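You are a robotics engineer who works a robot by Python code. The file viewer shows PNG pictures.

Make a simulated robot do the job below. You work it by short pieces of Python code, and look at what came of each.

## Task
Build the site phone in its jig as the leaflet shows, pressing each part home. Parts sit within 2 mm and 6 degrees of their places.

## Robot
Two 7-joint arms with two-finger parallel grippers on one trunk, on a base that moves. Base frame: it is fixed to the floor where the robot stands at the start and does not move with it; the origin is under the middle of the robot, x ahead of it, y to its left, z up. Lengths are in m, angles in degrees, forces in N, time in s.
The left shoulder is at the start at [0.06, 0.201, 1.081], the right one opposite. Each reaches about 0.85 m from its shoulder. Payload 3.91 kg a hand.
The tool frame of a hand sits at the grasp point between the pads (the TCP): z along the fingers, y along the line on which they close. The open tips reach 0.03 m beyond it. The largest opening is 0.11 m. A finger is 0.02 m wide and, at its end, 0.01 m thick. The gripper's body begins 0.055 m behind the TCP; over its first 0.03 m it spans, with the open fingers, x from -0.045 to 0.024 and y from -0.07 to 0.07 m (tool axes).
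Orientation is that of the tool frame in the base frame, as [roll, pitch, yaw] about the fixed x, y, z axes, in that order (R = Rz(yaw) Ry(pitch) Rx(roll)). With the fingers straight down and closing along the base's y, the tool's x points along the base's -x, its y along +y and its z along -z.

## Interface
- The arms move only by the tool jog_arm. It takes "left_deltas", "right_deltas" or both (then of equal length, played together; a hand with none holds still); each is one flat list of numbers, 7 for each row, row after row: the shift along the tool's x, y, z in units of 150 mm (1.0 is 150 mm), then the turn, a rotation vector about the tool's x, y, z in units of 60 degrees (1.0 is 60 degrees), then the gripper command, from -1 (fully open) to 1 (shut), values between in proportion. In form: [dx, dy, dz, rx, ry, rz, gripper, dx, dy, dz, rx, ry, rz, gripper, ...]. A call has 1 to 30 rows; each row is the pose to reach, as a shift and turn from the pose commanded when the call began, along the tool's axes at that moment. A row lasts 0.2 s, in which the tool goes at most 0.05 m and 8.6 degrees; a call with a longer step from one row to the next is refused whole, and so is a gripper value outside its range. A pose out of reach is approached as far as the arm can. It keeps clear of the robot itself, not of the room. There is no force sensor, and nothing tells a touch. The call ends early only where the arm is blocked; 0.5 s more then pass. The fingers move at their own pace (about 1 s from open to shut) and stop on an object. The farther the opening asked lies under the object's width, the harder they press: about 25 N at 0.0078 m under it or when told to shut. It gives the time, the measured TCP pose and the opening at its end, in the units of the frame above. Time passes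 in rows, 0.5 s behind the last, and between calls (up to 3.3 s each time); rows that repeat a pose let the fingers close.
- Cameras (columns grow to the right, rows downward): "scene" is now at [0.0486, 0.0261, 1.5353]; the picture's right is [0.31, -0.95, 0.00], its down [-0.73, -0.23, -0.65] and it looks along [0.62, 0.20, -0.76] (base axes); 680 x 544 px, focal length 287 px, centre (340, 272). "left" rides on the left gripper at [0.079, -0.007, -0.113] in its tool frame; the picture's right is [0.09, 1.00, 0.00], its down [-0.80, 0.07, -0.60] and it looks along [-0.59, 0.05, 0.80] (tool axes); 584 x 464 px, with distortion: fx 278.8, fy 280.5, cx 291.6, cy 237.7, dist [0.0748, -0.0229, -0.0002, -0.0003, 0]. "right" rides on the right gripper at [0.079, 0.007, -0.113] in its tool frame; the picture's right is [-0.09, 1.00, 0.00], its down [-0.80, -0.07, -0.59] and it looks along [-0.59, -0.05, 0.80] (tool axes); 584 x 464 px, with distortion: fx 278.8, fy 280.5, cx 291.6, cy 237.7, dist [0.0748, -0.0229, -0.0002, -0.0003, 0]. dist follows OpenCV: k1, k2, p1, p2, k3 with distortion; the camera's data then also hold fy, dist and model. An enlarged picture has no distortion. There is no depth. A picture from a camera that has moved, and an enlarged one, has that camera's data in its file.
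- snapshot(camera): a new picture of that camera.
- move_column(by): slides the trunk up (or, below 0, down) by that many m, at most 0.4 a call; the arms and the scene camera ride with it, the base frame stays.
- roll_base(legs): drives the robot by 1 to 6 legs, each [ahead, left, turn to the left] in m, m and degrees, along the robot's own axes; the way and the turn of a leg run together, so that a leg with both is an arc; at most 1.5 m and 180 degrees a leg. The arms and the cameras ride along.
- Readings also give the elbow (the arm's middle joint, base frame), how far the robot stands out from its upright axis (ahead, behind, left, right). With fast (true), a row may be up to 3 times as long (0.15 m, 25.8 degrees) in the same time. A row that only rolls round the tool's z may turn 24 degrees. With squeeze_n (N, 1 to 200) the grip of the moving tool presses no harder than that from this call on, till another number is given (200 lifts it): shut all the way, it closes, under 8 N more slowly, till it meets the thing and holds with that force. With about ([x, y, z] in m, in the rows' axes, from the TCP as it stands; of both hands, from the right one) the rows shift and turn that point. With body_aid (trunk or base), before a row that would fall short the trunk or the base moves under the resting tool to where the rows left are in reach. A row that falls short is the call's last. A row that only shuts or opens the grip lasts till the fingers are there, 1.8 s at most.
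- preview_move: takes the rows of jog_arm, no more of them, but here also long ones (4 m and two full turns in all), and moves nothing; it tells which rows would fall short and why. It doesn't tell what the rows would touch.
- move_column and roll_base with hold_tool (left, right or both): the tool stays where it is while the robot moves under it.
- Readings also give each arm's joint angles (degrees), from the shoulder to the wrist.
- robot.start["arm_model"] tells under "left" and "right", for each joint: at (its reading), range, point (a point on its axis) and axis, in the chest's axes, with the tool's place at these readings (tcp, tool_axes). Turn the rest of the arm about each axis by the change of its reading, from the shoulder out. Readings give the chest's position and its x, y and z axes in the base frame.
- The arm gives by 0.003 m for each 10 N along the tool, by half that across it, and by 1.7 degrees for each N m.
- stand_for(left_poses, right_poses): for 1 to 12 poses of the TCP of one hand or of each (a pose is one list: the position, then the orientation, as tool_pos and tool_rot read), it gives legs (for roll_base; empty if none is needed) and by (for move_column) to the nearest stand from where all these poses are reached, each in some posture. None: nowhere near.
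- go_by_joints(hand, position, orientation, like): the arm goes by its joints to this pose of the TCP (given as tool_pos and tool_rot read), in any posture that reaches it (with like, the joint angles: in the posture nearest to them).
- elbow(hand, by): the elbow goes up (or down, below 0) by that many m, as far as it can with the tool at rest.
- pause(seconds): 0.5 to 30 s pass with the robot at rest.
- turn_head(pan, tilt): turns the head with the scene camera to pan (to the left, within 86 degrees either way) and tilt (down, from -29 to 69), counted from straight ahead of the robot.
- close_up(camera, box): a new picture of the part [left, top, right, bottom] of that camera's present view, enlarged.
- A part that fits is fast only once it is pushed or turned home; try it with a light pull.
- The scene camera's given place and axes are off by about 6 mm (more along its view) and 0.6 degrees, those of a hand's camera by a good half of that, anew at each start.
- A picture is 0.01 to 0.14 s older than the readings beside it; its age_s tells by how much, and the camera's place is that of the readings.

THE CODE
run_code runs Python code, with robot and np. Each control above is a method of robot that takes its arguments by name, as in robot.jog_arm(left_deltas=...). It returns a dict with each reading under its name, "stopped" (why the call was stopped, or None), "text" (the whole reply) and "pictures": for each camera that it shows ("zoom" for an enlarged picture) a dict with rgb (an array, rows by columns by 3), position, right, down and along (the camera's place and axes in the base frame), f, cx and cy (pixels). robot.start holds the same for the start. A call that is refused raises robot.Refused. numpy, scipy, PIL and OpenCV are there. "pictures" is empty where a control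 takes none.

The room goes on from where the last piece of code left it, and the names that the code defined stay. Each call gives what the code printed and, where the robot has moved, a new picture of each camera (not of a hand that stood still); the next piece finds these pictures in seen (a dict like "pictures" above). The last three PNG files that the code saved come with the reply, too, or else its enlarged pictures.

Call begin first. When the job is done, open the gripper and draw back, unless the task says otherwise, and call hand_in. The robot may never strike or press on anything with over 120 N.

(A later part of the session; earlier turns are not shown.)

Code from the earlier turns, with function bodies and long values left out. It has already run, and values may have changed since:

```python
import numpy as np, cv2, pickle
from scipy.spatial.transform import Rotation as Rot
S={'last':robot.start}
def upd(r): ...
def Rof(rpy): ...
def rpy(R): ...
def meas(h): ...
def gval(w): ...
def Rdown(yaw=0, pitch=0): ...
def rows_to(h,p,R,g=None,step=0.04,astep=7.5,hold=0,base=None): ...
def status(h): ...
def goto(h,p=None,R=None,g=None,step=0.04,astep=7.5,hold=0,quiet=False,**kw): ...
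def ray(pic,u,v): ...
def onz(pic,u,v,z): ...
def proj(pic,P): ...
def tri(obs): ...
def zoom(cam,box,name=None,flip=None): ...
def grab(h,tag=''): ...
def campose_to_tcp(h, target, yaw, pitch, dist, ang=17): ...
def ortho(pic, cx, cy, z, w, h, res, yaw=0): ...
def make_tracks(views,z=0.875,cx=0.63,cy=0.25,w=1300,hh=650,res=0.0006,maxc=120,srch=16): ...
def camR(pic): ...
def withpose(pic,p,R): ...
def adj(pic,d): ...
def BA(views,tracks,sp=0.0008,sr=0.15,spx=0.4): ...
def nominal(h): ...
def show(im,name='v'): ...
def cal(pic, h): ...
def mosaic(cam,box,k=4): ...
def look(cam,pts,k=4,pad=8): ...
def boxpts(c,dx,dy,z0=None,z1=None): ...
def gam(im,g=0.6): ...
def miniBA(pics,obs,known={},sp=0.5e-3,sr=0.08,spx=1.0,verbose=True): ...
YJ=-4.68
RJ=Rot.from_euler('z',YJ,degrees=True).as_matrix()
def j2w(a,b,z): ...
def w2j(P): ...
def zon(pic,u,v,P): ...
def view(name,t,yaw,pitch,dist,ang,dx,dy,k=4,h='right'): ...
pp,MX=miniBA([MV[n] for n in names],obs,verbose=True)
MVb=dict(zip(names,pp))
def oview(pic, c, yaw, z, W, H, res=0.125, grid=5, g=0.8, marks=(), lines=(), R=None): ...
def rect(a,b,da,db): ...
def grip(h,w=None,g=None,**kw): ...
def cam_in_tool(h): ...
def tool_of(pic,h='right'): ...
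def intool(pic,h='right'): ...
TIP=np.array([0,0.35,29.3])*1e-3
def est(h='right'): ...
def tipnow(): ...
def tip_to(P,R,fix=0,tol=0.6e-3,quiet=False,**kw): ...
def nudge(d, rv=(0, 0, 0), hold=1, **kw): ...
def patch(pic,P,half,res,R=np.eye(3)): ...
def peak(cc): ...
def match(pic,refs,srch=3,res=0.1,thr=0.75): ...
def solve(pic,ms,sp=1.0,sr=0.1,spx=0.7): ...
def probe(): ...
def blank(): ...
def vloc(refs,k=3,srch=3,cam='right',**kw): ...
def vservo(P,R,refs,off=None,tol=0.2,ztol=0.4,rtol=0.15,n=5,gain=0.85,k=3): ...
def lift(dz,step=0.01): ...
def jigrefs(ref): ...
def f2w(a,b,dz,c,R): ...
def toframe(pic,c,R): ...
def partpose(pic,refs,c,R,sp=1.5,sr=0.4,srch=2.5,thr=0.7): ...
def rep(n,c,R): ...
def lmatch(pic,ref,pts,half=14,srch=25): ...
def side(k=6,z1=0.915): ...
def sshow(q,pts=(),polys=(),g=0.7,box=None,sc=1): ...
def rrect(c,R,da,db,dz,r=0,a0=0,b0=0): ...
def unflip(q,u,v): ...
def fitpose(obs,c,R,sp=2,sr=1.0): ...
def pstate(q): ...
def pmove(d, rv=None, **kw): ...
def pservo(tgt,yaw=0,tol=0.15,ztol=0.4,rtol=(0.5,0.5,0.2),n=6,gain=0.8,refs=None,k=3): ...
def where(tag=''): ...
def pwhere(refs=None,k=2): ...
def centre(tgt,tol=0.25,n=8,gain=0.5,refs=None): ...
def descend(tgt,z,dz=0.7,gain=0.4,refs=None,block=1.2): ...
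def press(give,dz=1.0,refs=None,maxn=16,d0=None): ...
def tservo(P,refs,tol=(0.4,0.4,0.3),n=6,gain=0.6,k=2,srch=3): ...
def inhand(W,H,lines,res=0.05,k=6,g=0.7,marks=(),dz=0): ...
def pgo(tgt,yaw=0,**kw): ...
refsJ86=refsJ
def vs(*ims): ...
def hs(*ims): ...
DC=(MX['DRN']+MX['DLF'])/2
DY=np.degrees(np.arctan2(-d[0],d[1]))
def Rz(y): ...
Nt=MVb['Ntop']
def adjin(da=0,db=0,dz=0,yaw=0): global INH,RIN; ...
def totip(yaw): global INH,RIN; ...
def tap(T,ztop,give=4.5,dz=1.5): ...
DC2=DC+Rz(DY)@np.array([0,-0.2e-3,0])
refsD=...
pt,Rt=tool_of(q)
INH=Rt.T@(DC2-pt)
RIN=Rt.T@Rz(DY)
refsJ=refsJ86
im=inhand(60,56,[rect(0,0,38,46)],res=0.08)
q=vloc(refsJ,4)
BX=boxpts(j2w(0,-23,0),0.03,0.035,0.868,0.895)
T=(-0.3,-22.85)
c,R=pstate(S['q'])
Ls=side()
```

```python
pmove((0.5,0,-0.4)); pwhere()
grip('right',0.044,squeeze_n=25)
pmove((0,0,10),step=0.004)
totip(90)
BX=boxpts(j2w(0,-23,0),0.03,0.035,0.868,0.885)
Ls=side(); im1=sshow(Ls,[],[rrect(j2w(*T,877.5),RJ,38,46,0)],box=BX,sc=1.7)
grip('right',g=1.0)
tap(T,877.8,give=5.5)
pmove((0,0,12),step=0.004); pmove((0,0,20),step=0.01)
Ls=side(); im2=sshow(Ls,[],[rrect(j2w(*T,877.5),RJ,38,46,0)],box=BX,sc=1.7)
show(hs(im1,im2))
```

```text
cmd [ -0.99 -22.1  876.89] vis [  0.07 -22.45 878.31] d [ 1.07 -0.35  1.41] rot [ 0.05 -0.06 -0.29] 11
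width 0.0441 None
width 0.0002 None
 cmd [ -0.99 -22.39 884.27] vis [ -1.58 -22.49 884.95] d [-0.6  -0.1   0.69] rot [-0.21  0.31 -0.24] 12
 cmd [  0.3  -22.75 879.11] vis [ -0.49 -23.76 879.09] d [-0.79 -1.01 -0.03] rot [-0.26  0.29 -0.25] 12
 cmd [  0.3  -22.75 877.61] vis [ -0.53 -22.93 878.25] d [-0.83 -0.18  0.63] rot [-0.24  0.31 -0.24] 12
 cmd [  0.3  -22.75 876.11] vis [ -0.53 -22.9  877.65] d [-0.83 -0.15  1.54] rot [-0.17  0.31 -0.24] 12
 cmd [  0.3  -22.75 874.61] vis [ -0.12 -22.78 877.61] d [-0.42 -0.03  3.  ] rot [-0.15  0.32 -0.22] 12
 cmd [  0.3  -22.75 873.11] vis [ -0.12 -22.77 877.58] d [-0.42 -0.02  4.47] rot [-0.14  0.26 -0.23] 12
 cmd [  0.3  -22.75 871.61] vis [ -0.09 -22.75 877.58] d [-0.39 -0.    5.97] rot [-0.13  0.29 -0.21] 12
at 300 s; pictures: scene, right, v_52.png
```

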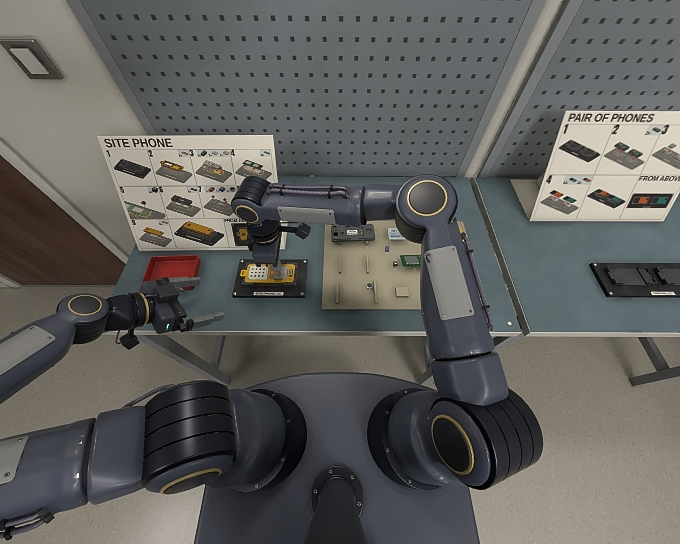

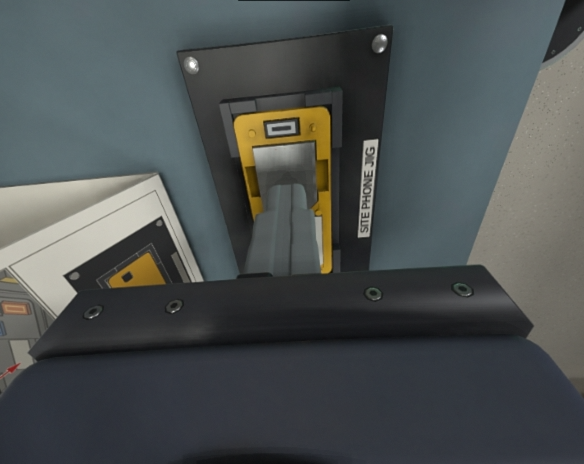

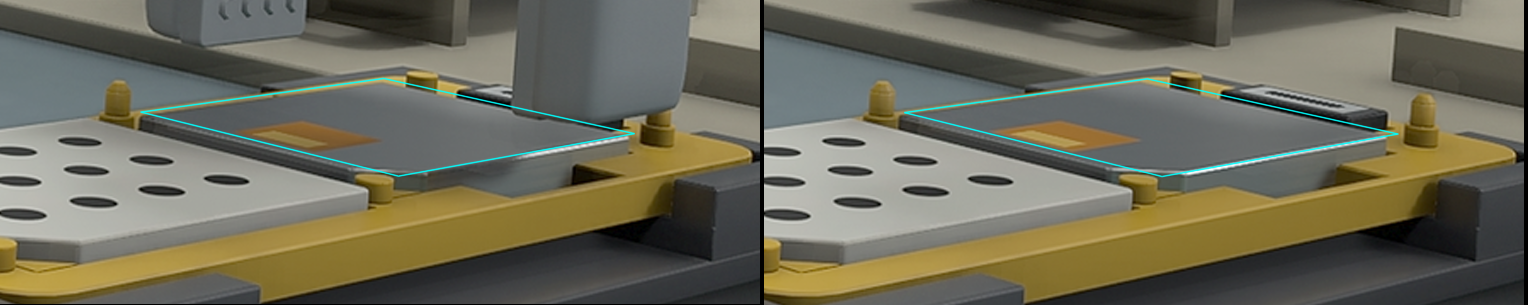

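```python
grip('right',0.09)
lift(0.04,0.02)
PC0=np.array([0.636,0.04,0.864])
tip_to([0.62,0.15,0.96],Rdown(85),quiet=True)
P,R=campose_to_tcp('right',PC0,87,-42,0.25,30); print(P)
r=goto('right',P+[0,0,0.04],R,quiet=True)
r=goto('right',P,R,hold=2,step=0.02)
Pa=look('right',boxpts(PC0,0.05,0.07,0.855,0.875),5); show(gam(Pa['rgb'],0.7))
r=goto('right',P+[0,0,0.04],R,quiet=True)
tip_to([PC0[0],PC0[1],0.915],Rdown(87),hold=2)
Pb=look('right',boxpts(PC0,0.06,0.085),4); show(gam(Pb['rgb'],0.7))
```

```text
width 0.0896 None
[ 0.6376 -0.0637  0.9101]
right pos [ 0.6353 -0.0634  0.9099] rot [179.9, 42.1, -93.1] w 0.0896 err mm [-2.2766  0.2685 -0.2402] stop None
 tip [634.4  39.8 914.1] err [1.6 0.2 0.9] rot err [ 0.06 -0.13  0.24]
at 310 s; pictures: scene, right, v_53.png, v_54.png
```

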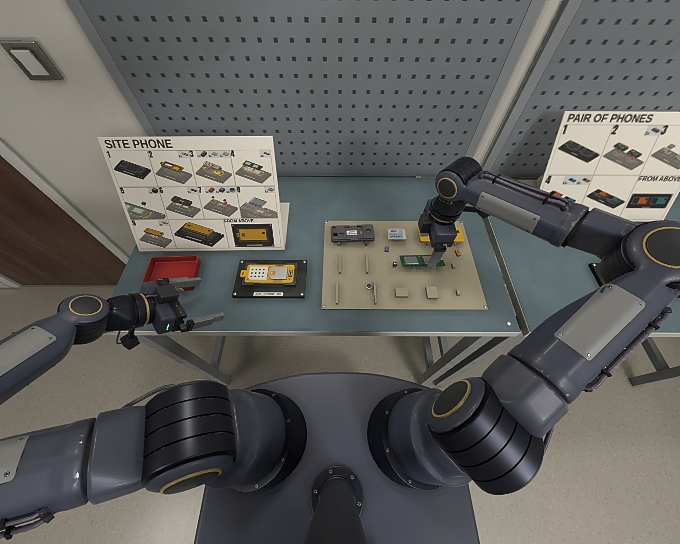

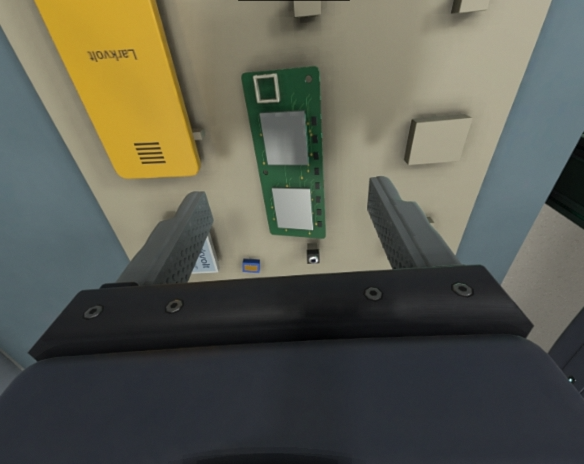

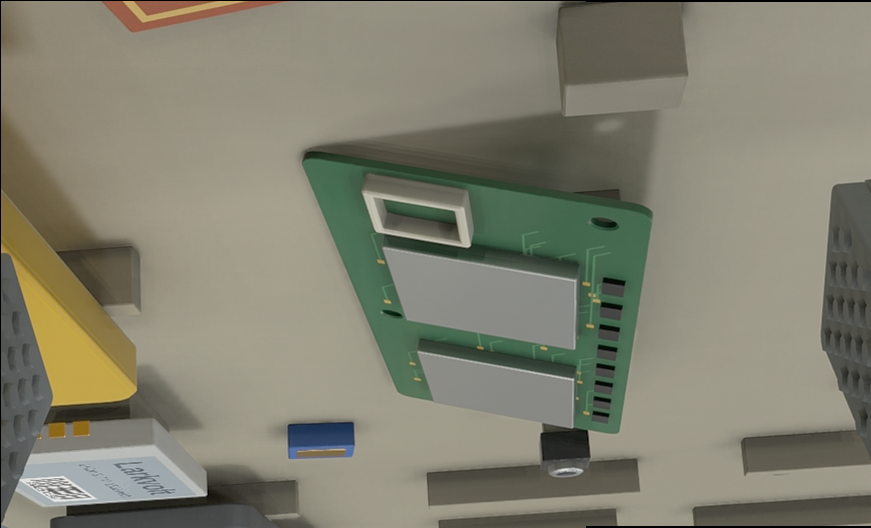

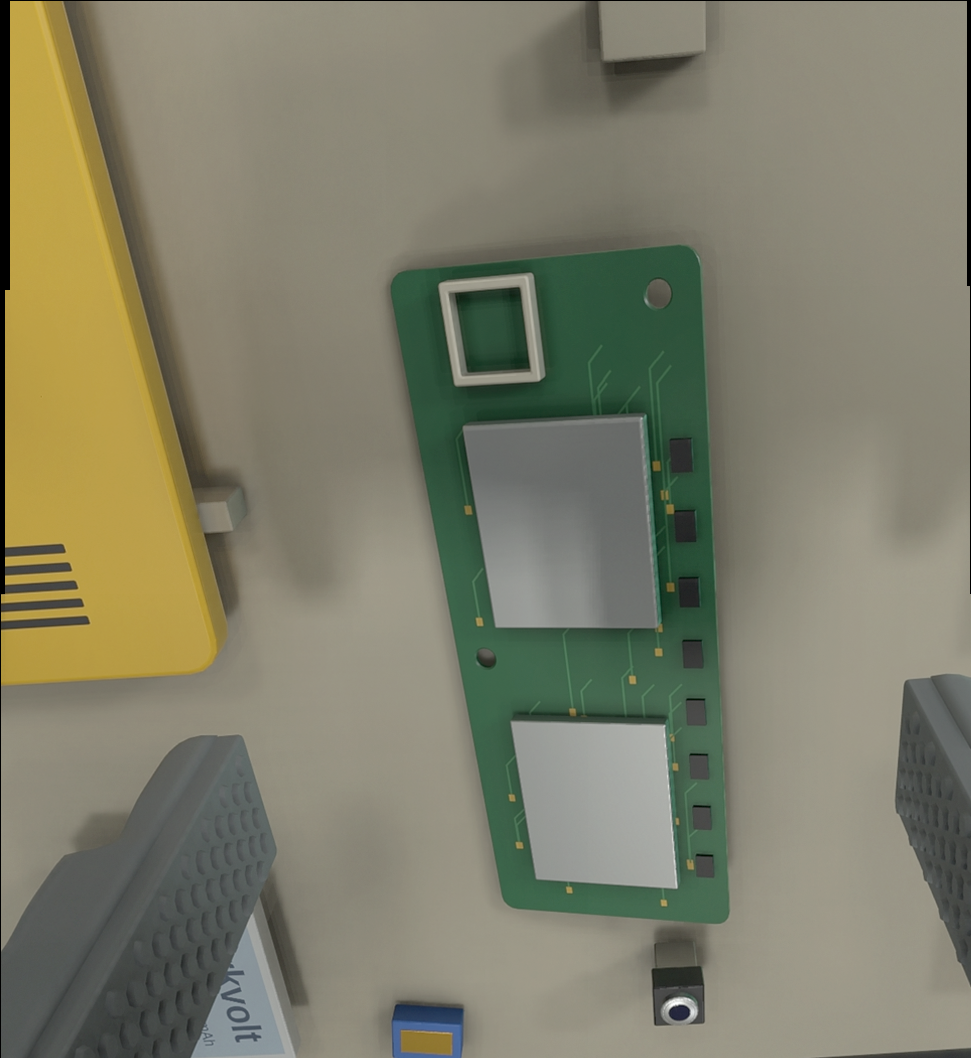

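```python
obs=dict(rRF={0:(383,249),1:(463,427),2:(645,330),3:(733,704)},rRN={0:(577,281),1:(641,418),2:(609,166),3:(701,660)},rLN={0:(575,348),1:(656,627),2:(790,140),3:(857,645)},rLF={0:(408,315),1:(495,627),2:(808,307),3:(872,694)},
sRF={0:(418,351),1:(511,721)},sRN={0:(574,378),1:(665,724)},sLN={0:(573,428),1:(677,888)},sLF={0:(433,401),1:(536,879)},
hRN={0:(605,222),1:(658,293),2:(520,155),3:(621,650)},hMF={0:(391,314),1:(486,657),2:(844,315),3:(904,683)},
kRF={0:(362,191),1:(439,283),2:(549,346)},kRN={0:(467,208),1:(531,274),2:(528,268)},kLN={0:(470,246),1:(541,380),2:(600,260)},kLF={0:(375,230),1:(455,386),2:(616,337)},
A={1:(569,890),2:(1099,226),4:(292,453),3:(1123,646)},B={1:(664,903),2:(1117,104),4:(249,361),3:(1139,609)},C={1:(468,510),2:(713,328),0:(381,261)},D={1:(632,680),2:(851,161),0:(544,348),3:(909,637)},E={1:(656,466),2:(650,148),0:(586,284)},
lens={0:(567,471),1:(680,1010)})
(Pab,Pbb,_,_,_),PX=miniBA([Pa,Pb,MVb['Rtop'],MVb['Rfront'],MVb['Ltop']],obs,known={k:MX[k] for k in('sRF','sRN','sLN','sLF','lens')},sp=[.6e-3,.6e-3]+[.05e-3]*3,sr=[.08,.08]+[.01]*3,verbose=False)
def plane(P_):
    P_=np.array(P_); c=P_.mean(0); n=np.linalg.svd(P_-c)[2][2]; n*=np.sign(n[2]); return c,n,(P_-c)@n*1e3
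c1,n1,e1=plane([PX[k] for k in 'ABCDE']); c2,n2,e2=plane([PX[k] for k in('rRF','rRN','rLN','rLF','sRF','sRN','sLN','sLF')]); print(n1,e1,n2,e2,(c2-c1)@n1*1e3)
n=(n1+n2)/2; n/=np.linalg.norm(n)
yb=PX['sLN']+PX['sLF']-PX['rRN']-PX['rRF']; yb-=n*(yb@n); yb/=np.linalg.norm(yb); RP=np.stack([np.cross(yb,n),yb,n],1); print(rpy(RP))
# origin: frame centre implied by the two holes
o=(PX['hRN']-RP@np.array([-18.1,-53.9,0])*1e-3+PX['hMF']-RP@np.array([19,3.2,0])*1e-3)/2; o-=n*((o-c1)@n); OP=o; print(o)
for k in PX: print(k,np.round(RP.T@(PX[k]-o)*1e3,1))
show(vs(*[oview(q_,o,0,o[2],140,60,res=0.11,R=RP,lines=[rect(0,0,48,120)],marks=[(-18.1,-53.9),(19,3.2)]) for q_ in(Pbb,MVb['Rtop'])]))
```

```text
[ 0.2675 -0.0199  0.9634] [-0.0003  0.0392  0.0147 -0.093   0.0394] [ 0.262  -0.0154  0.9649] [ 0.1137  0.1448  0.1365 -0.2551 -0.2149 -0.2397 -0.0458  0.3606] 2.435837886675034
[ 0.3736 15.3813 -2.4043]
[0.6352 0.041  0.8641]
sRF [14.8 14.5  2.2]
sRN [-14.7  14.5   2.1]
sLN [-14.8  50.2   2.2]
sLF [14.6 50.3  2.7]
lens [-14.8  79.7   6. ]
rRF [ 14.7 -37.5   2.7]
rRN [-14.9 -37.6   2.6]
rLN [-14.6  -4.    2.5]
rLF [14.9 -3.9  2.2]
hRN [-17.9 -54.   -0.4]
hMF [18.8  3.3 -0.3]
kRF [ 15.1 -57.9   2.5]
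kRN [  0.4 -57.9   2.3]
kLN [  0.9 -43.6   2.2]
kLF [ 15.2 -43.6   2.3]
A [ 8.7 54.3  0.1]
B [-11.5  55.7   0.2]
C [ 17.4 -23.7  -0.1]
D [-8.9  7.  -0.1]
E [-15.9 -29.8  -0. ]
at 310 s; pictures: v_55.png
```

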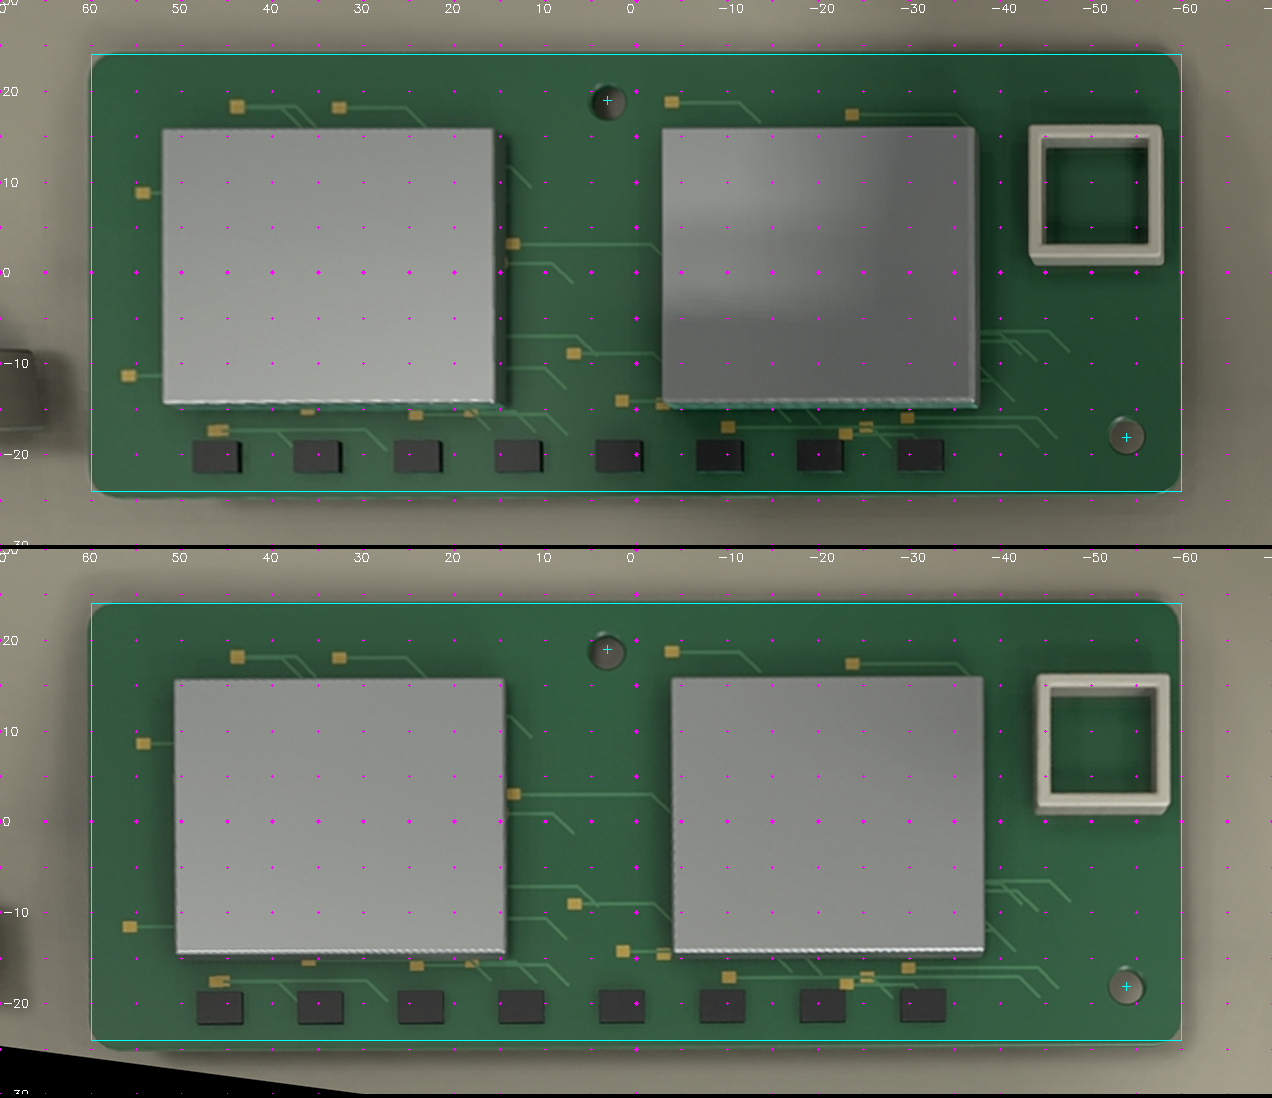

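```python
PbP=toframe(Pbb,OP,RP)
mm=lambda *a:np.array(a,float)*1e-3
refsP=[(PbP,mm(a,b,z),h) for a,b,z,h in[(-18,-54,0,3),(18.8,3.3,0,3),(15.1,-57.8,2.4,2.5),(0.7,-57.8,2.4,2.5),(0.7,-43.7,2.4,2.5),(15.1,-43.7,2.4,2.5),(8.7,54.3,0,2),(-11.5,55.7,0,2),(-8.9,7,0,2.5),(3,13.5,0,2),(-20,24,0.8,3.5),(-20,35,0.8,3.5),(-20,46,0.8,3.5),(-20,13,0.8,3.5),(-20,-31,0.8,3.5),(18.2,33,0,2),(18.2,44,0,2),(-8,-42,0,4),(-15,-42,0,3)]]
def ploc(refs,c,R,k=3,srch=3,**kw):
    pts=[c+R@(np.array(P_)+np.array([a,b,0])*(h+srch)*1e-3) for _,P_,h in refs for a in(-1,1) for b in(-1,1)]
    s=cal(robot.snapshot(camera='right')['pictures']['right'],'right'); uv=proj(s,np.array(pts))
    q=mosaic('right',[max(0,uv[:,0].min()),max(0,uv[:,1].min()),min(584,uv[:,0].max()),min(280,uv[:,1].max())],k)
    q=toframe(q,c,R); ms=match(q,refs,srch); q=solve(q,ms,**kw); q['n']=int((q['res']<1.5).sum()); S['qp']=q; return q
def pserv(refs,c,R,tgt,tol=(0.4,0.4,0.3),n=6,gain=0.6,yaw=90):
    for i in range(n+1):
        q=ploc(refs,c,R,sr=0.3); pt,Rt=tool_of(q); t=(pt+Rt@TIP)*1e3; e=np.array(tgt)-t
        print(' tip in part',np.round(t,2),'rot',np.round(Rot.from_matrix(Rt@Rdown(yaw).T).as_rotvec(degrees=True),2),'n',q['n'],round(np.median(q['res']),2))
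        bad=np.abs(e)>np.array(tol)
        if i==n or not bad.any(): return q
        nudge(R@np.where(np.abs(e)>2,e*0.9,e*gain*np.where(bad,1,0.5))*1e-3,hold=2,step=0.01)
Rg=RP@Rdown(90)
grip('right',0.035)
tip_to(OP+RP@mm(0,-15,35),Rg)
tip_to(OP+RP@mm(0,-15,9),Rg,step=0.01,hold=2)
q=pserv(refsP,OP,RP,(0,-15,6),tol=(0.5,0.8,1))
q=pserv(refsP,OP,RP,(0,-15,1.0),tol=(0.6,0.8,0.3))
show(gam(q['rgb'],0.7))
```

```text
width 0.0351 None
 tip [641.8  25.8 897.2] err [ 2.  -0.4  0.6] rot err [-0.2  -0.03  0.07]
 tip [636.8  25.5 871.7] err [0.2 0.4 1. ] rot err [-0.12 -0.    0.11]
 tip in part [  1.18 -16.47   8.03] rot [-0.   -0.25 -0.23] n 12 0.63
 tip in part [  0.6  -14.98   6.18] rot [ 0.03 -0.08 -0.19] n 12 0.54
 tip in part [ -0.64 -14.65   6.38] rot [ 0.08 -0.13 -0.18] n 13 0.54
 tip in part [  0.22 -14.29   7.04] rot [ 0.09 -0.16 -0.18] n 13 0.58
 tip in part [ -0.69 -14.89   5.73] rot [ 0.05 -0.16 -0.21] n 12 0.57
 tip in part [ -0.71 -14.66   5.42] rot [ 0.05 -0.14 -0.19] n 13 0.59
 tip in part [  0.07 -14.33   6.02] rot [ 0.09  0.01 -0.18] n 11 0.57
 tip in part [  0.07 -14.33   6.02] rot [ 0.09  0.01 -0.18] n 12 0.57
 tip in part [  1.21 -15.03   1.16] rot [ 0.01 -0.14 -0.22] n 11 0.52
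 tip in part [ -0.13 -15.75   1.3 ] rot [ 0.11 -0.31 -0.23] n 12 0.44
 tip in part [ -0.15 -14.64   1.65] rot [ 0.01 -0.17 -0.2 ] n 10 0.57
 tip in part [ -0.18 -14.96   1.22] rot [-0.01 -0.14 -0.2 ] n 11 0.71
at 321 s; pictures: scene, right, v_56.png
```

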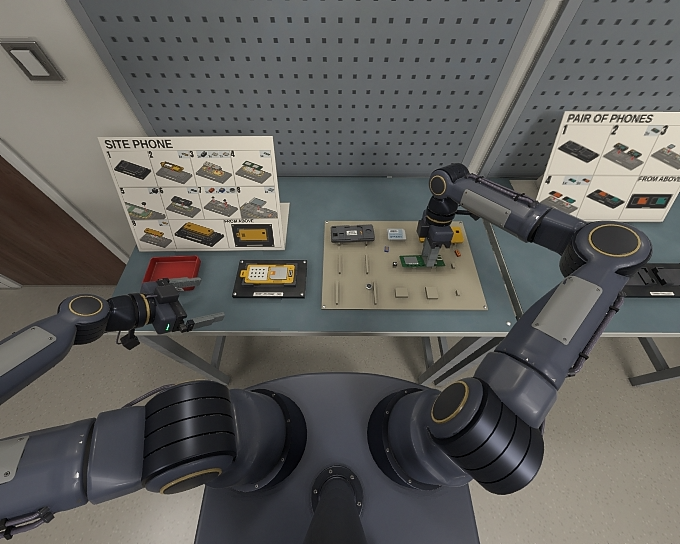

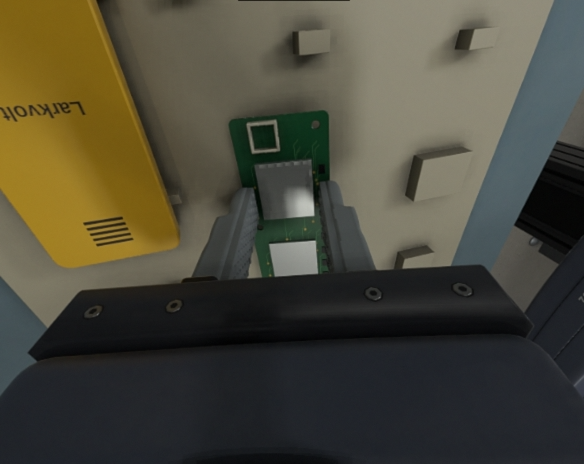

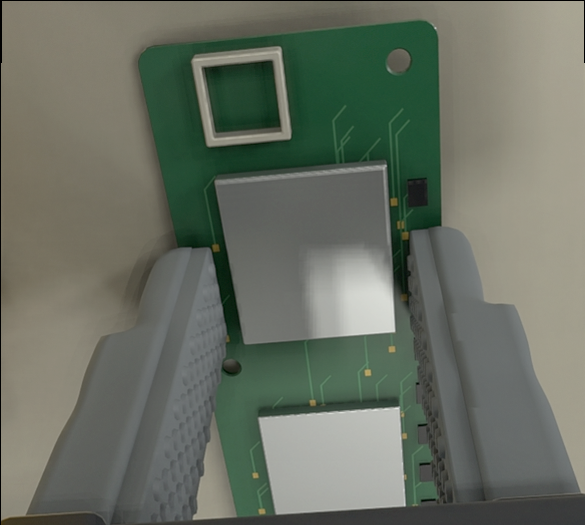

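```python
nudge(RP@mm(0,0,-0.7),hold=2); q=pserv(refsP,OP,RP,(0,-15,0.5),n=0)
nudge(RP@mm(0,0,-0.4),hold=2); q=pserv(refsP,OP,RP,(0,-15,0.5),n=0)
r=grip('right',0.022,squeeze_n=15)
q=pserv(refsP,OP,RP,(0,-15,0.5),n=0)
blank()
```

```text
tip in part [ -0.04 -14.7    0.32] rot [-0.01  0.02 -0.21] n 11 0.58
 tip in part [ -0.04 -14.7    0.31] rot [ 0.02  0.02 -0.21] n 10 0.49
width 0.0292 None
 tip in part [ -0.04 -14.87   0.46] rot [-0.08 -0.04  0.21] n 9 0.52
at 323 s; pictures: scene, right, z_57.png
```

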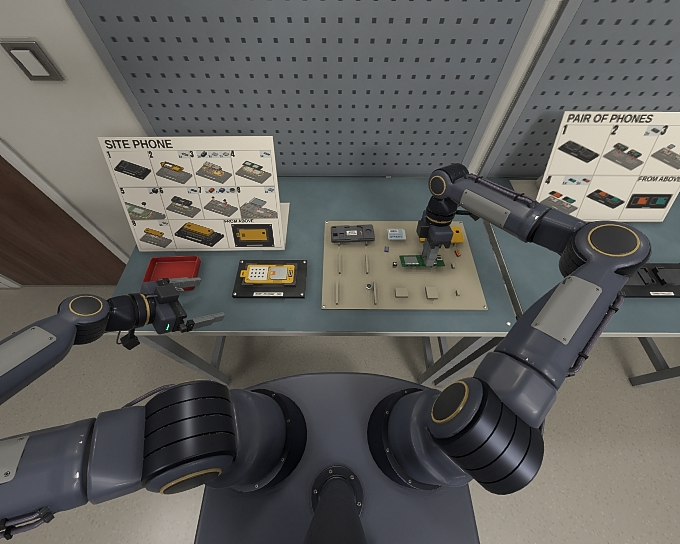

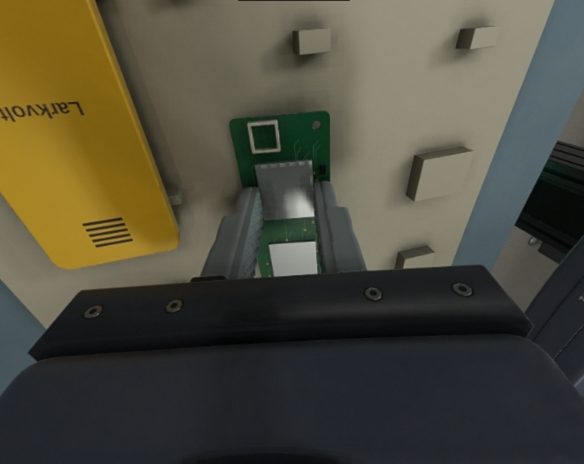

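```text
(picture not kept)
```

```python
def set_inh(q):
    global INH,RIN
    pt,Rt=tool_of(q); INH=-Rt.T@pt; RIN=Rt.T
def recheck(refs,**kw):
    s=cal(robot.snapshot(camera='right')['pictures']['right'],'right'); c,R=pstate(s)
    q=ploc(refs,c,R,k=4,sr=kw.get('sr',0.5),sp=kw.get('sp',1.0)); I0,R0=INH.copy(),RIN.copy(); set_inh(q)
    print(' in-hand change',np.round(R0.T@(INH-I0)*1e3,2),np.round(Rot.from_matrix(R0.T@RIN).as_rotvec(degrees=True),2),'n',q['n'],np.round(np.median(q['res']),2)); return q
set_inh(q)
grip('right',0.021,squeeze_n=22)
nudge(RP@mm(0,0,5),step=0.001,hold=1)
q=recheck(refsP)
lift(0.03,0.008)
q=recheck(refsP); print(S['last']['right_grip_width'])
show(gam(q['rgb'],0.7))
```

```text
width 0.0291 None
 in-hand change [-0.03 -0.03  0.12] [ 0.02  0.12 -0.02] n 10 0.61
 in-hand change [-0.   -0.05  0.07] [-0.02  0.07  0.  ] n 8 0.82
0.029
at 327 s; pictures: scene, right, v_58.png
```

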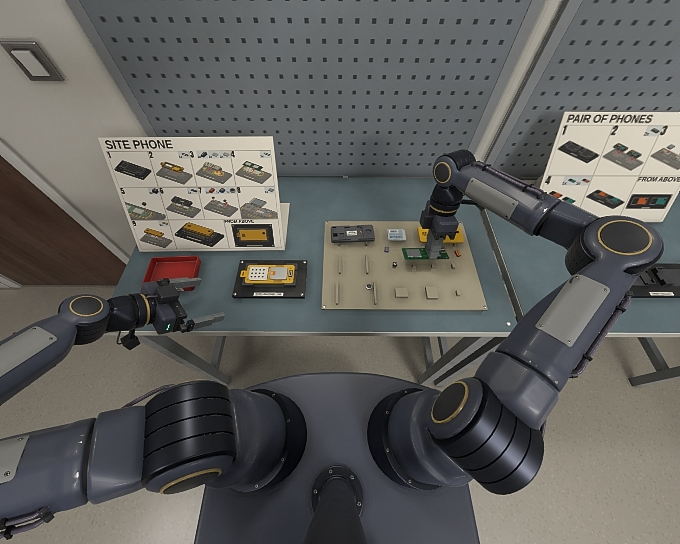

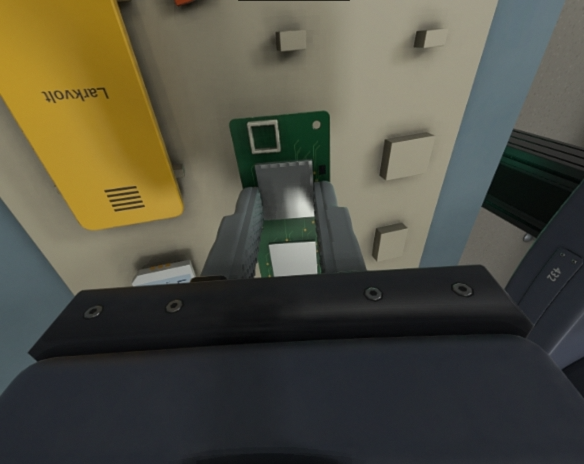

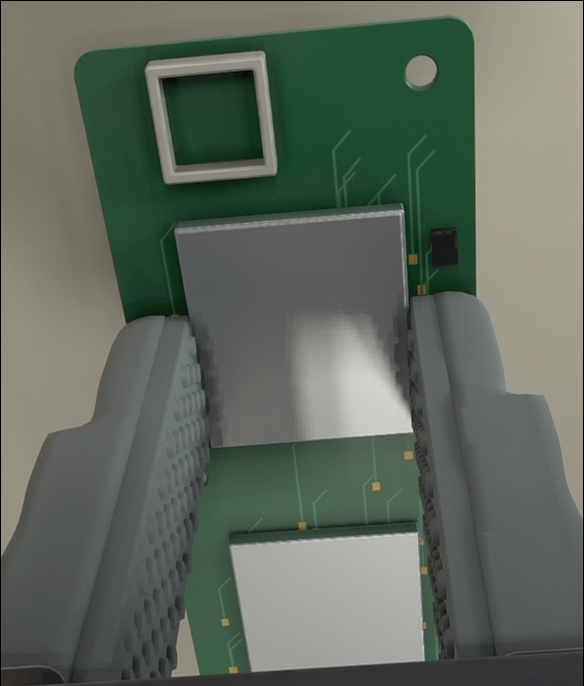

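```python
lift(0.03,0.015)
pgo((0,-300,935),step=0.025,astep=4)
pgo((0,0,915),step=0.03)
pgo((-0.3,0.2,889),hold=2,step=0.01)
q=recheck(refsP)
v,cc=pwhere(k=3)
q=vloc(refsJ,4); c,R=pstate(q)
show(hs(oview(q,j2w(0,-45,0),YJ,0.8754,60,70,res=0.1,g=0.7,lines=[rect(0,45,56,128)]),inhand(130,56,[rect(0,0,48,120)],res=0.13,k=4,marks=[(-18.1,-53.9),(19,3.2)])))
Ls=side(); show(sshow(Ls,[j2w(-18.1-0.3,-53.9+0.2,880.9),j2w(19-0.3,3.2+0.2,880.9),f2w(-18.1,-53.9,0,c,R),f2w(19,3.2,0,c,R)],[rrect(c,R,48,120,0,4)],box=boxpts(j2w(0,0,0),0.035,0.07,0.868,0.897),sc=1.6))
```

```text
in-hand change [ 0.02  0.19 -0.28] [ 0.02 -0.02  0.01] n 8 0.36
 cmd [ -0.28   0.39 888.72] vis [  1.07   0.95 889.46] d [1.35 0.56 0.74] rot [-0.12 -0.06  0.05] 11
at 333 s; pictures: scene, right, v_59.png, v_60.png
```

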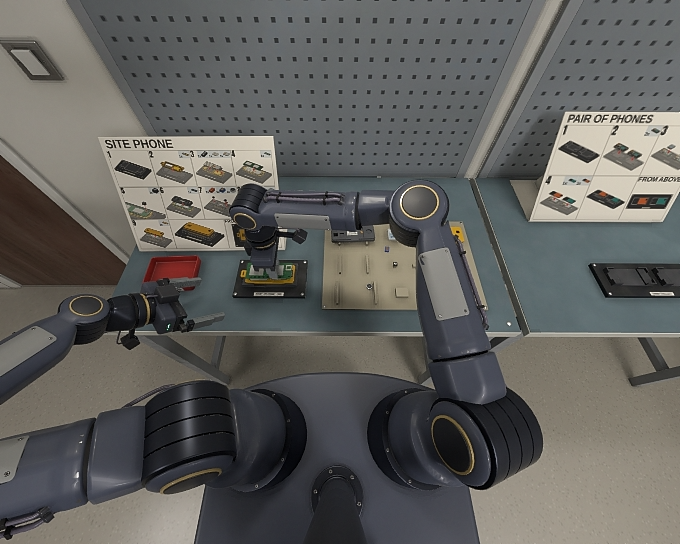

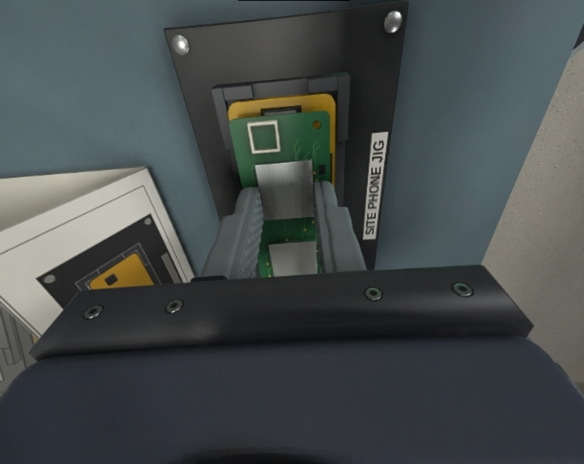

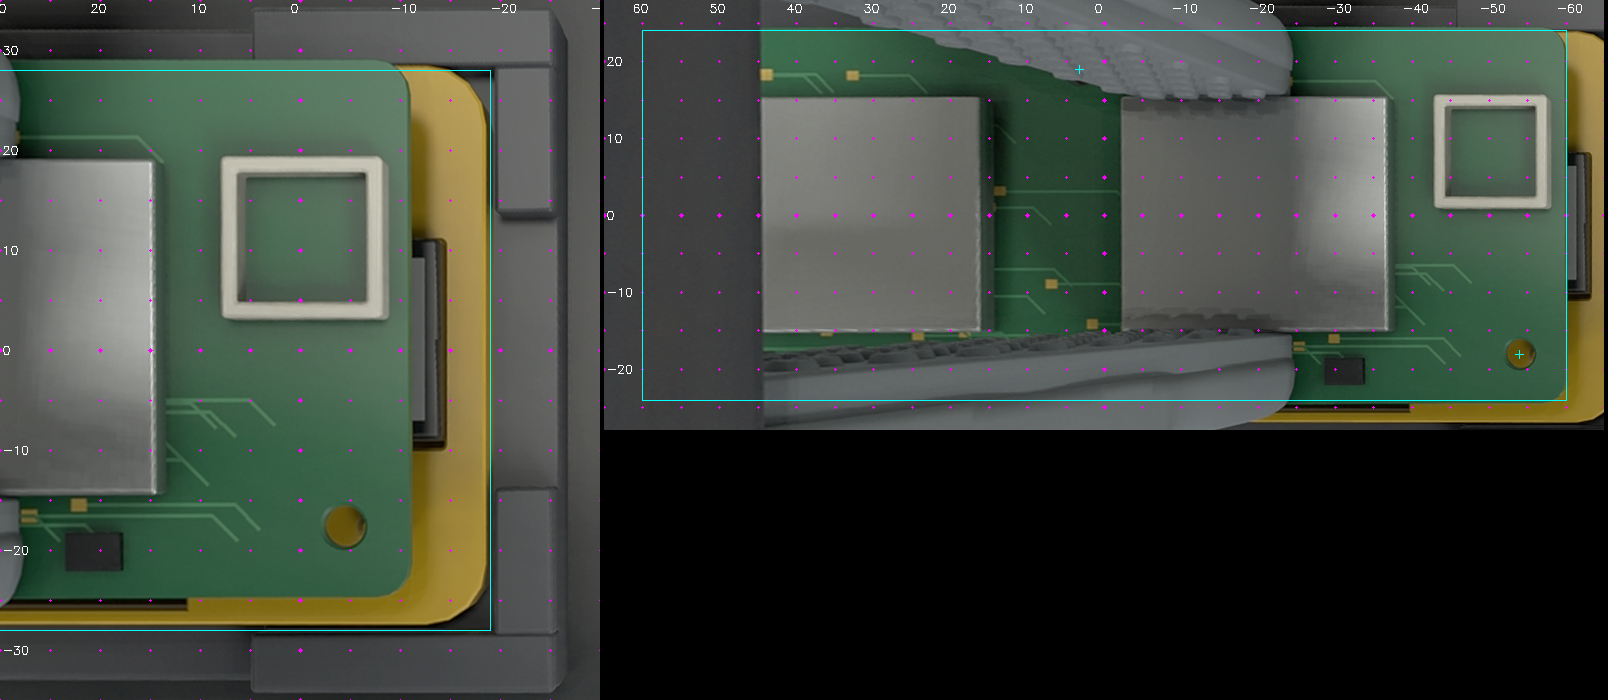

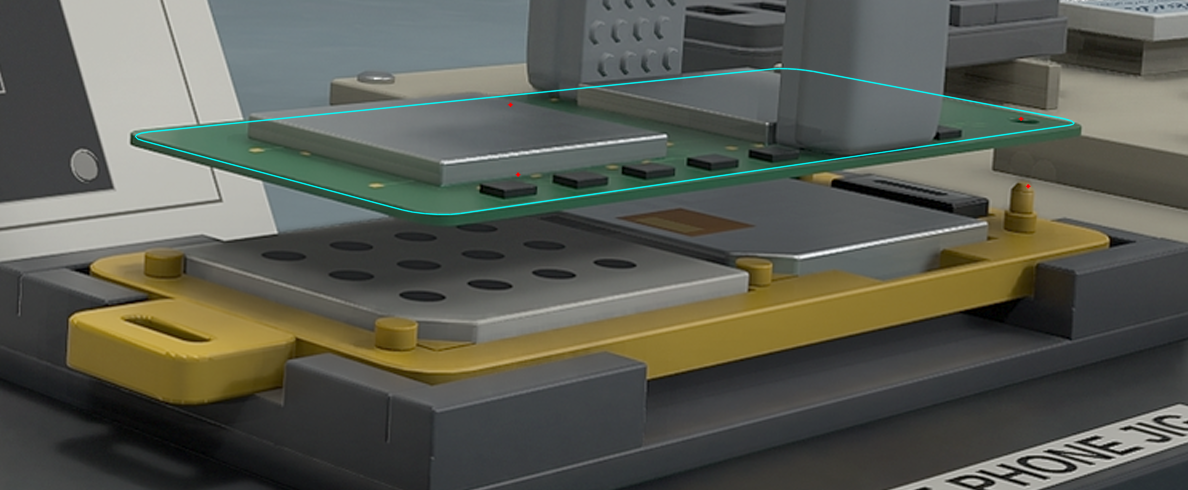

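```python
T=(0.4,0.3)
pmove((-0.6,-0.6,-4.5),step=0.003)
descend(T,883.2,dz=1.2)
centre(T,tol=0.35,n=5)
descend(T,882,dz=0.8)
im1=inhand(130,56,[rect(0,0,48,120)],res=0.1,k=4,marks=[(-18.1,-53.9),(19,3.2)])[:,-400:]
ok=descend(T,879.3,dz=0.8)
im2=inhand(130,56,[rect(0,0,48,120)],res=0.1,k=4,marks=[(-18.1,-53.9),(19,3.2)])[:,-400:]
show(hs(im1,im2))
c,R=pstate(S['q']); BXall=boxpts(j2w(0,0,0),0.035,0.07,0.868,0.89)
Ls=side(); show(sshow(Ls,[],[rrect(c,R,48,120,0,4)],box=BXall,sc=1.6))
```

```text
cmd [ -0.88  -0.21 884.22] vis [ -0.19  -0.27 884.25] d [ 0.69 -0.06  0.03] rot [-0.01 -0.13  0.05] 11
 cmd [ -0.64   0.02 883.17] vis [ -0.12  -0.2  883.93] d [ 0.52 -0.21  0.76] rot [-0.03 -0.08  0.04] 12
 cmd [ -0.43   0.21 882.44] vis [ -0.27  -0.28 882.94] d [ 0.16 -0.5   0.51] rot [-0.02 -0.15  0.05] 12
 cmd [ -0.43   0.21 882.44] vis [ -0.27  -0.28 882.94] d [ 0.16 -0.5   0.5 ] rot [-0.02 -0.15  0.05] 12
 cmd [ -0.1    0.51 882.44] vis [  0.58   0.54 882.51] d [0.68 0.03 0.08] rot [-0.02 -0.15  0.07] 12
 cmd [ -0.1    0.51 882.44] vis [  0.58   0.54 882.52] d [0.68 0.03 0.08] rot [-0.02 -0.15  0.07] 12
 cmd [ -0.1    0.41 881.92] vis [  0.54   0.5  881.62] d [ 0.64  0.09 -0.3 ] rot [-0.01 -0.11  0.04] 11
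 cmd [ -0.1    0.41 881.92] vis [  0.54   0.5  881.62] d [ 0.64  0.09 -0.3 ] rot [-0.01 -0.11  0.04] 11
 cmd [ -0.1    0.41 881.12] vis [  0.48   0.53 881.13] d [0.57 0.12 0.01] rot [-0.06 -0.16  0.04] 12
 cmd [ -0.1    0.32 880.32] vis [  0.39   0.43 880.1 ] d [ 0.48  0.11 -0.22] rot [-0.08 -0.11  0.03] 11
 cmd [ -0.1    0.32 879.52] vis [  0.31   0.32 879.52] d [ 0.41  0.   -0.  ] rot [-0.1  -0.1   0.04] 12
at 338 s; pictures: scene, right, v_61.png, v_62.png
```

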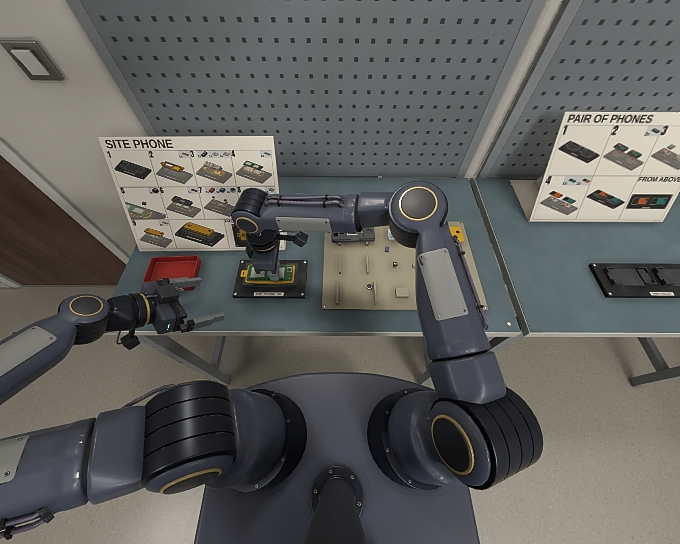

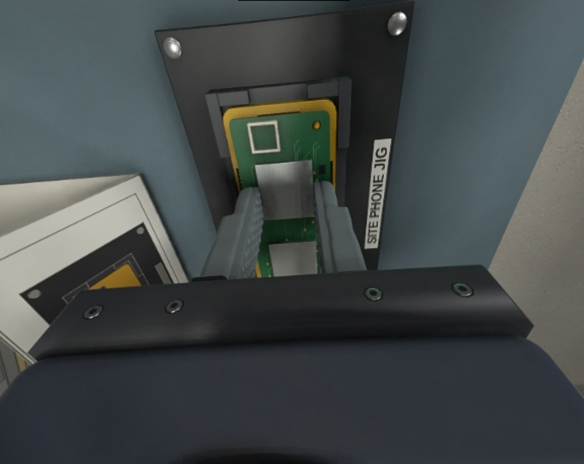

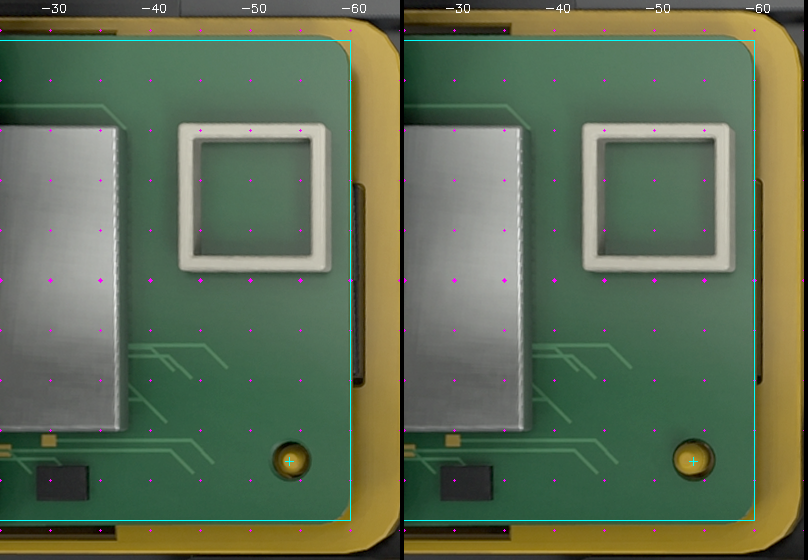

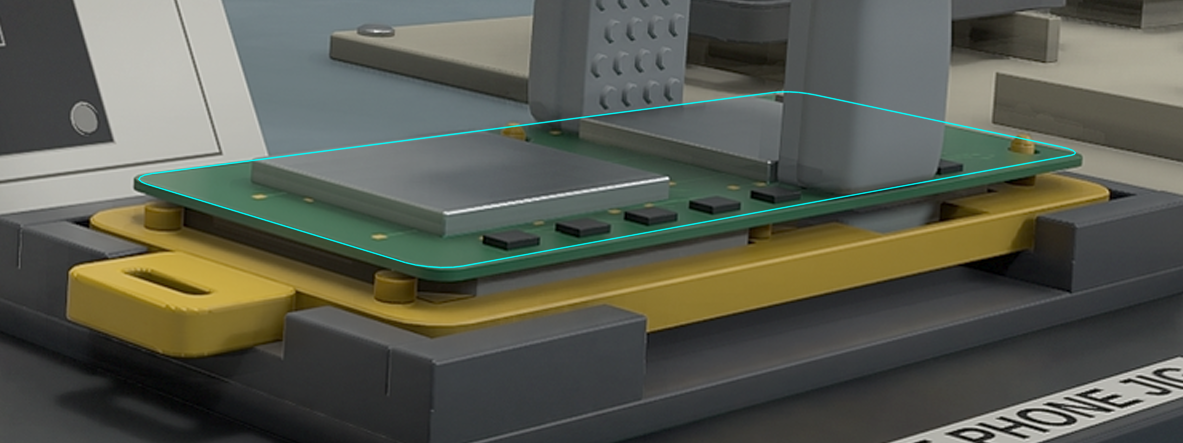

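```python
v,cc=press(6,dz=1.0)
Ls=side(); im1=sshow(Ls,[],[],box=BXall,sc=1.3)
pmove((0,0,v[2]-cc[2]),step=0.003); pwhere()
pmove((0,0,1.5),step=0.001); pwhere()
Ls=side(); im2=sshow(Ls,[],[],box=BXall,sc=1.3)
show(vs(im1,im2))
```

```text
cmd [ -0.1    0.32 879.52] vis [  0.31   0.32 879.52] d [ 0.41  0.   -0.01] rot [-0.1  -0.1   0.04] 12
 cmd [ -0.1    0.32 878.52] vis [  0.19   0.27 878.72] d [ 0.29 -0.05  0.19] rot [-0.07 -0.11  0.04] 12
 cmd [ -0.1    0.32 877.52] vis [ -0.2    0.16 878.71] d [-0.1  -0.16  1.18] rot [-0.1  -0.09  0.04] 12
 cmd [ -0.1    0.32 876.52] vis [ -0.71   0.11 878.64] d [-0.62 -0.21  2.12] rot [-0.1  -0.02  0.06] 12
 cmd [ -0.1    0.32 875.52] vis [ -0.75   0.1  878.64] d [-0.65 -0.22  3.11] rot [-0.09 -0.    0.07] 11
 cmd [ -0.1    0.32 874.52] vis [ -0.75   0.09 878.64] d [-0.65 -0.22  4.12] rot [-0.08  0.03  0.07] 11
 cmd [ -0.1    0.32 873.52] vis [ -0.72   0.13 878.57] d [-0.63 -0.19  5.05] rot [-0.07  0.13  0.08] 12
 cmd [ -0.1    0.32 872.52] vis [ -0.72   0.13 878.56] d [-0.62 -0.19  6.04] rot [-0.07  0.13  0.08] 12
 cmd [ -0.1    0.32 878.56] vis [  0.24   0.13 878.68] d [ 0.34 -0.19  0.11] rot [-0.06 -0.09  0.02] 11
 cmd [ -0.1    0.32 880.06] vis [  0.19   0.87 880.63] d [0.29 0.55 0.57] rot [-0.04 -0.12  0.03] 11
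at 344 s; pictures: scene, v_63.png
```

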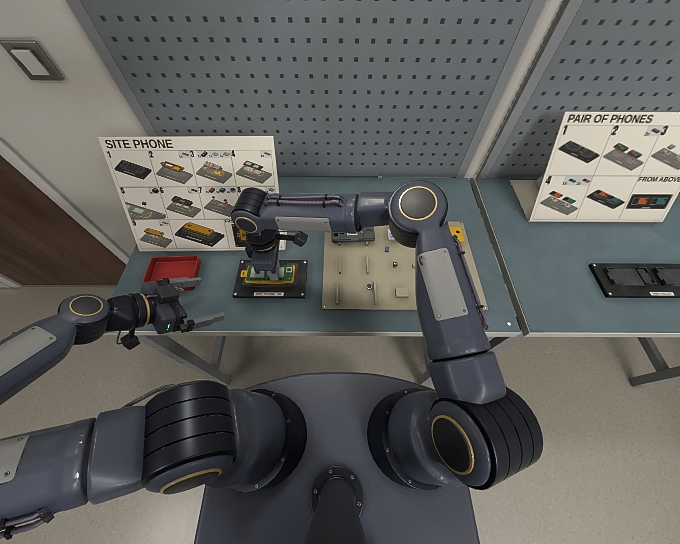

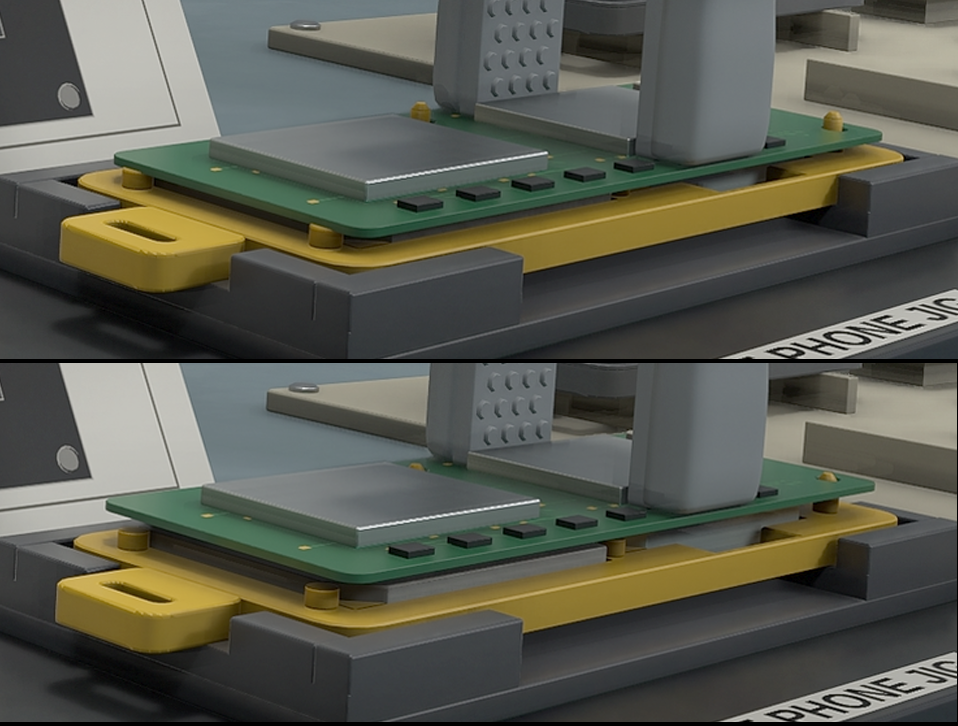

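```python
T=(0.1,0.1)
descend(T,878.8,dz=0.8)
v,cc=press(4,dz=1.5)
pmove((0,0,v[2]-cc[2]-0.7),step=0.003); pwhere()
grip('right',0.036,squeeze_n=25)
pmove((0,0,12),step=0.004)
totip(90)
pmove((0,0,25),step=0.01); grip('right',0.06)
q=vloc(refsJ,4); qP=q
cP,RPj=partpose(q,refsP,j2w(0,0,878.7),RJ,sp=(1,1,0.3),sr=(0.05,0.05,0.7)); rep('pcb',cP,RPj)
show(oview(q,j2w(0,0,0),YJ,0.8787,170,80,g=0.7,lines=[rect(0,0,48,120)]))
show(oview(q,j2w(8,-50.7,0),YJ,0.8812,24,24,res=0.04,g=0.7,lines=[rect(0,0,12,12)]))
```

```text
cmd [ -0.1    0.32 880.06] vis [  0.19   0.87 880.63] d [0.29 0.55 0.57] rot [-0.04 -0.12  0.03] 11
 cmd [ -0.1    0.01 879.26] vis [ -0.05  -0.11 879.67] d [ 0.05 -0.12  0.4 ] rot [-0.06 -0.12  0.07] 12
 cmd [ -0.1    0.09 878.46] vis [  0.08  -0.18 879.48] d [ 0.17 -0.27  1.02] rot [ 0.   -0.13  0.05] 12
 cmd [ -0.1    0.2  877.78] vis [  0.3   -0.26 878.64] d [ 0.4  -0.47  0.86] rot [-0.04 -0.01  0.05] 11
 cmd [ -0.1    0.2  877.78] vis [  0.3   -0.26 878.64] d [ 0.4  -0.47  0.86] rot [-0.04 -0.01  0.05] 11
 cmd [ -0.1    0.2  876.28] vis [  0.28  -0.27 878.65] d [ 0.38 -0.47  2.37] rot [-0.03 -0.    0.02] 11
 cmd [ -0.1    0.2  874.78] vis [  0.29  -0.26 878.61] d [ 0.39 -0.47  3.83] rot [-0.03  0.06  0.03] 11
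 cmd [ -0.1    0.2  873.28] vis [  0.28  -0.26 878.6 ] d [ 0.37 -0.47  5.31] rot [-0.03  0.07  0.02] 11
 cmd [ -0.1   0.2 877.9] vis [  0.27  -0.27 878.66] d [ 0.36 -0.47  0.77] rot [-0.02 -0.07  0.01] 11
width 0.036 None
width 0.0597 None
  part: n 16 res [0.  3.6 0.4 0.5 0.4 0.5 0.3 0.4 0.6 0.6 0.4 0.8 0.2 0.1 0.9 0.8] shift [-0.73 -0.13 -0.33] turn [-0.   -0.   -0.09]
pcb [ -0.73  -0.13 878.37] rot [-0.   -0.   -0.09]
at 352 s; pictures: scene, right, v_64.png, v_65.png
```

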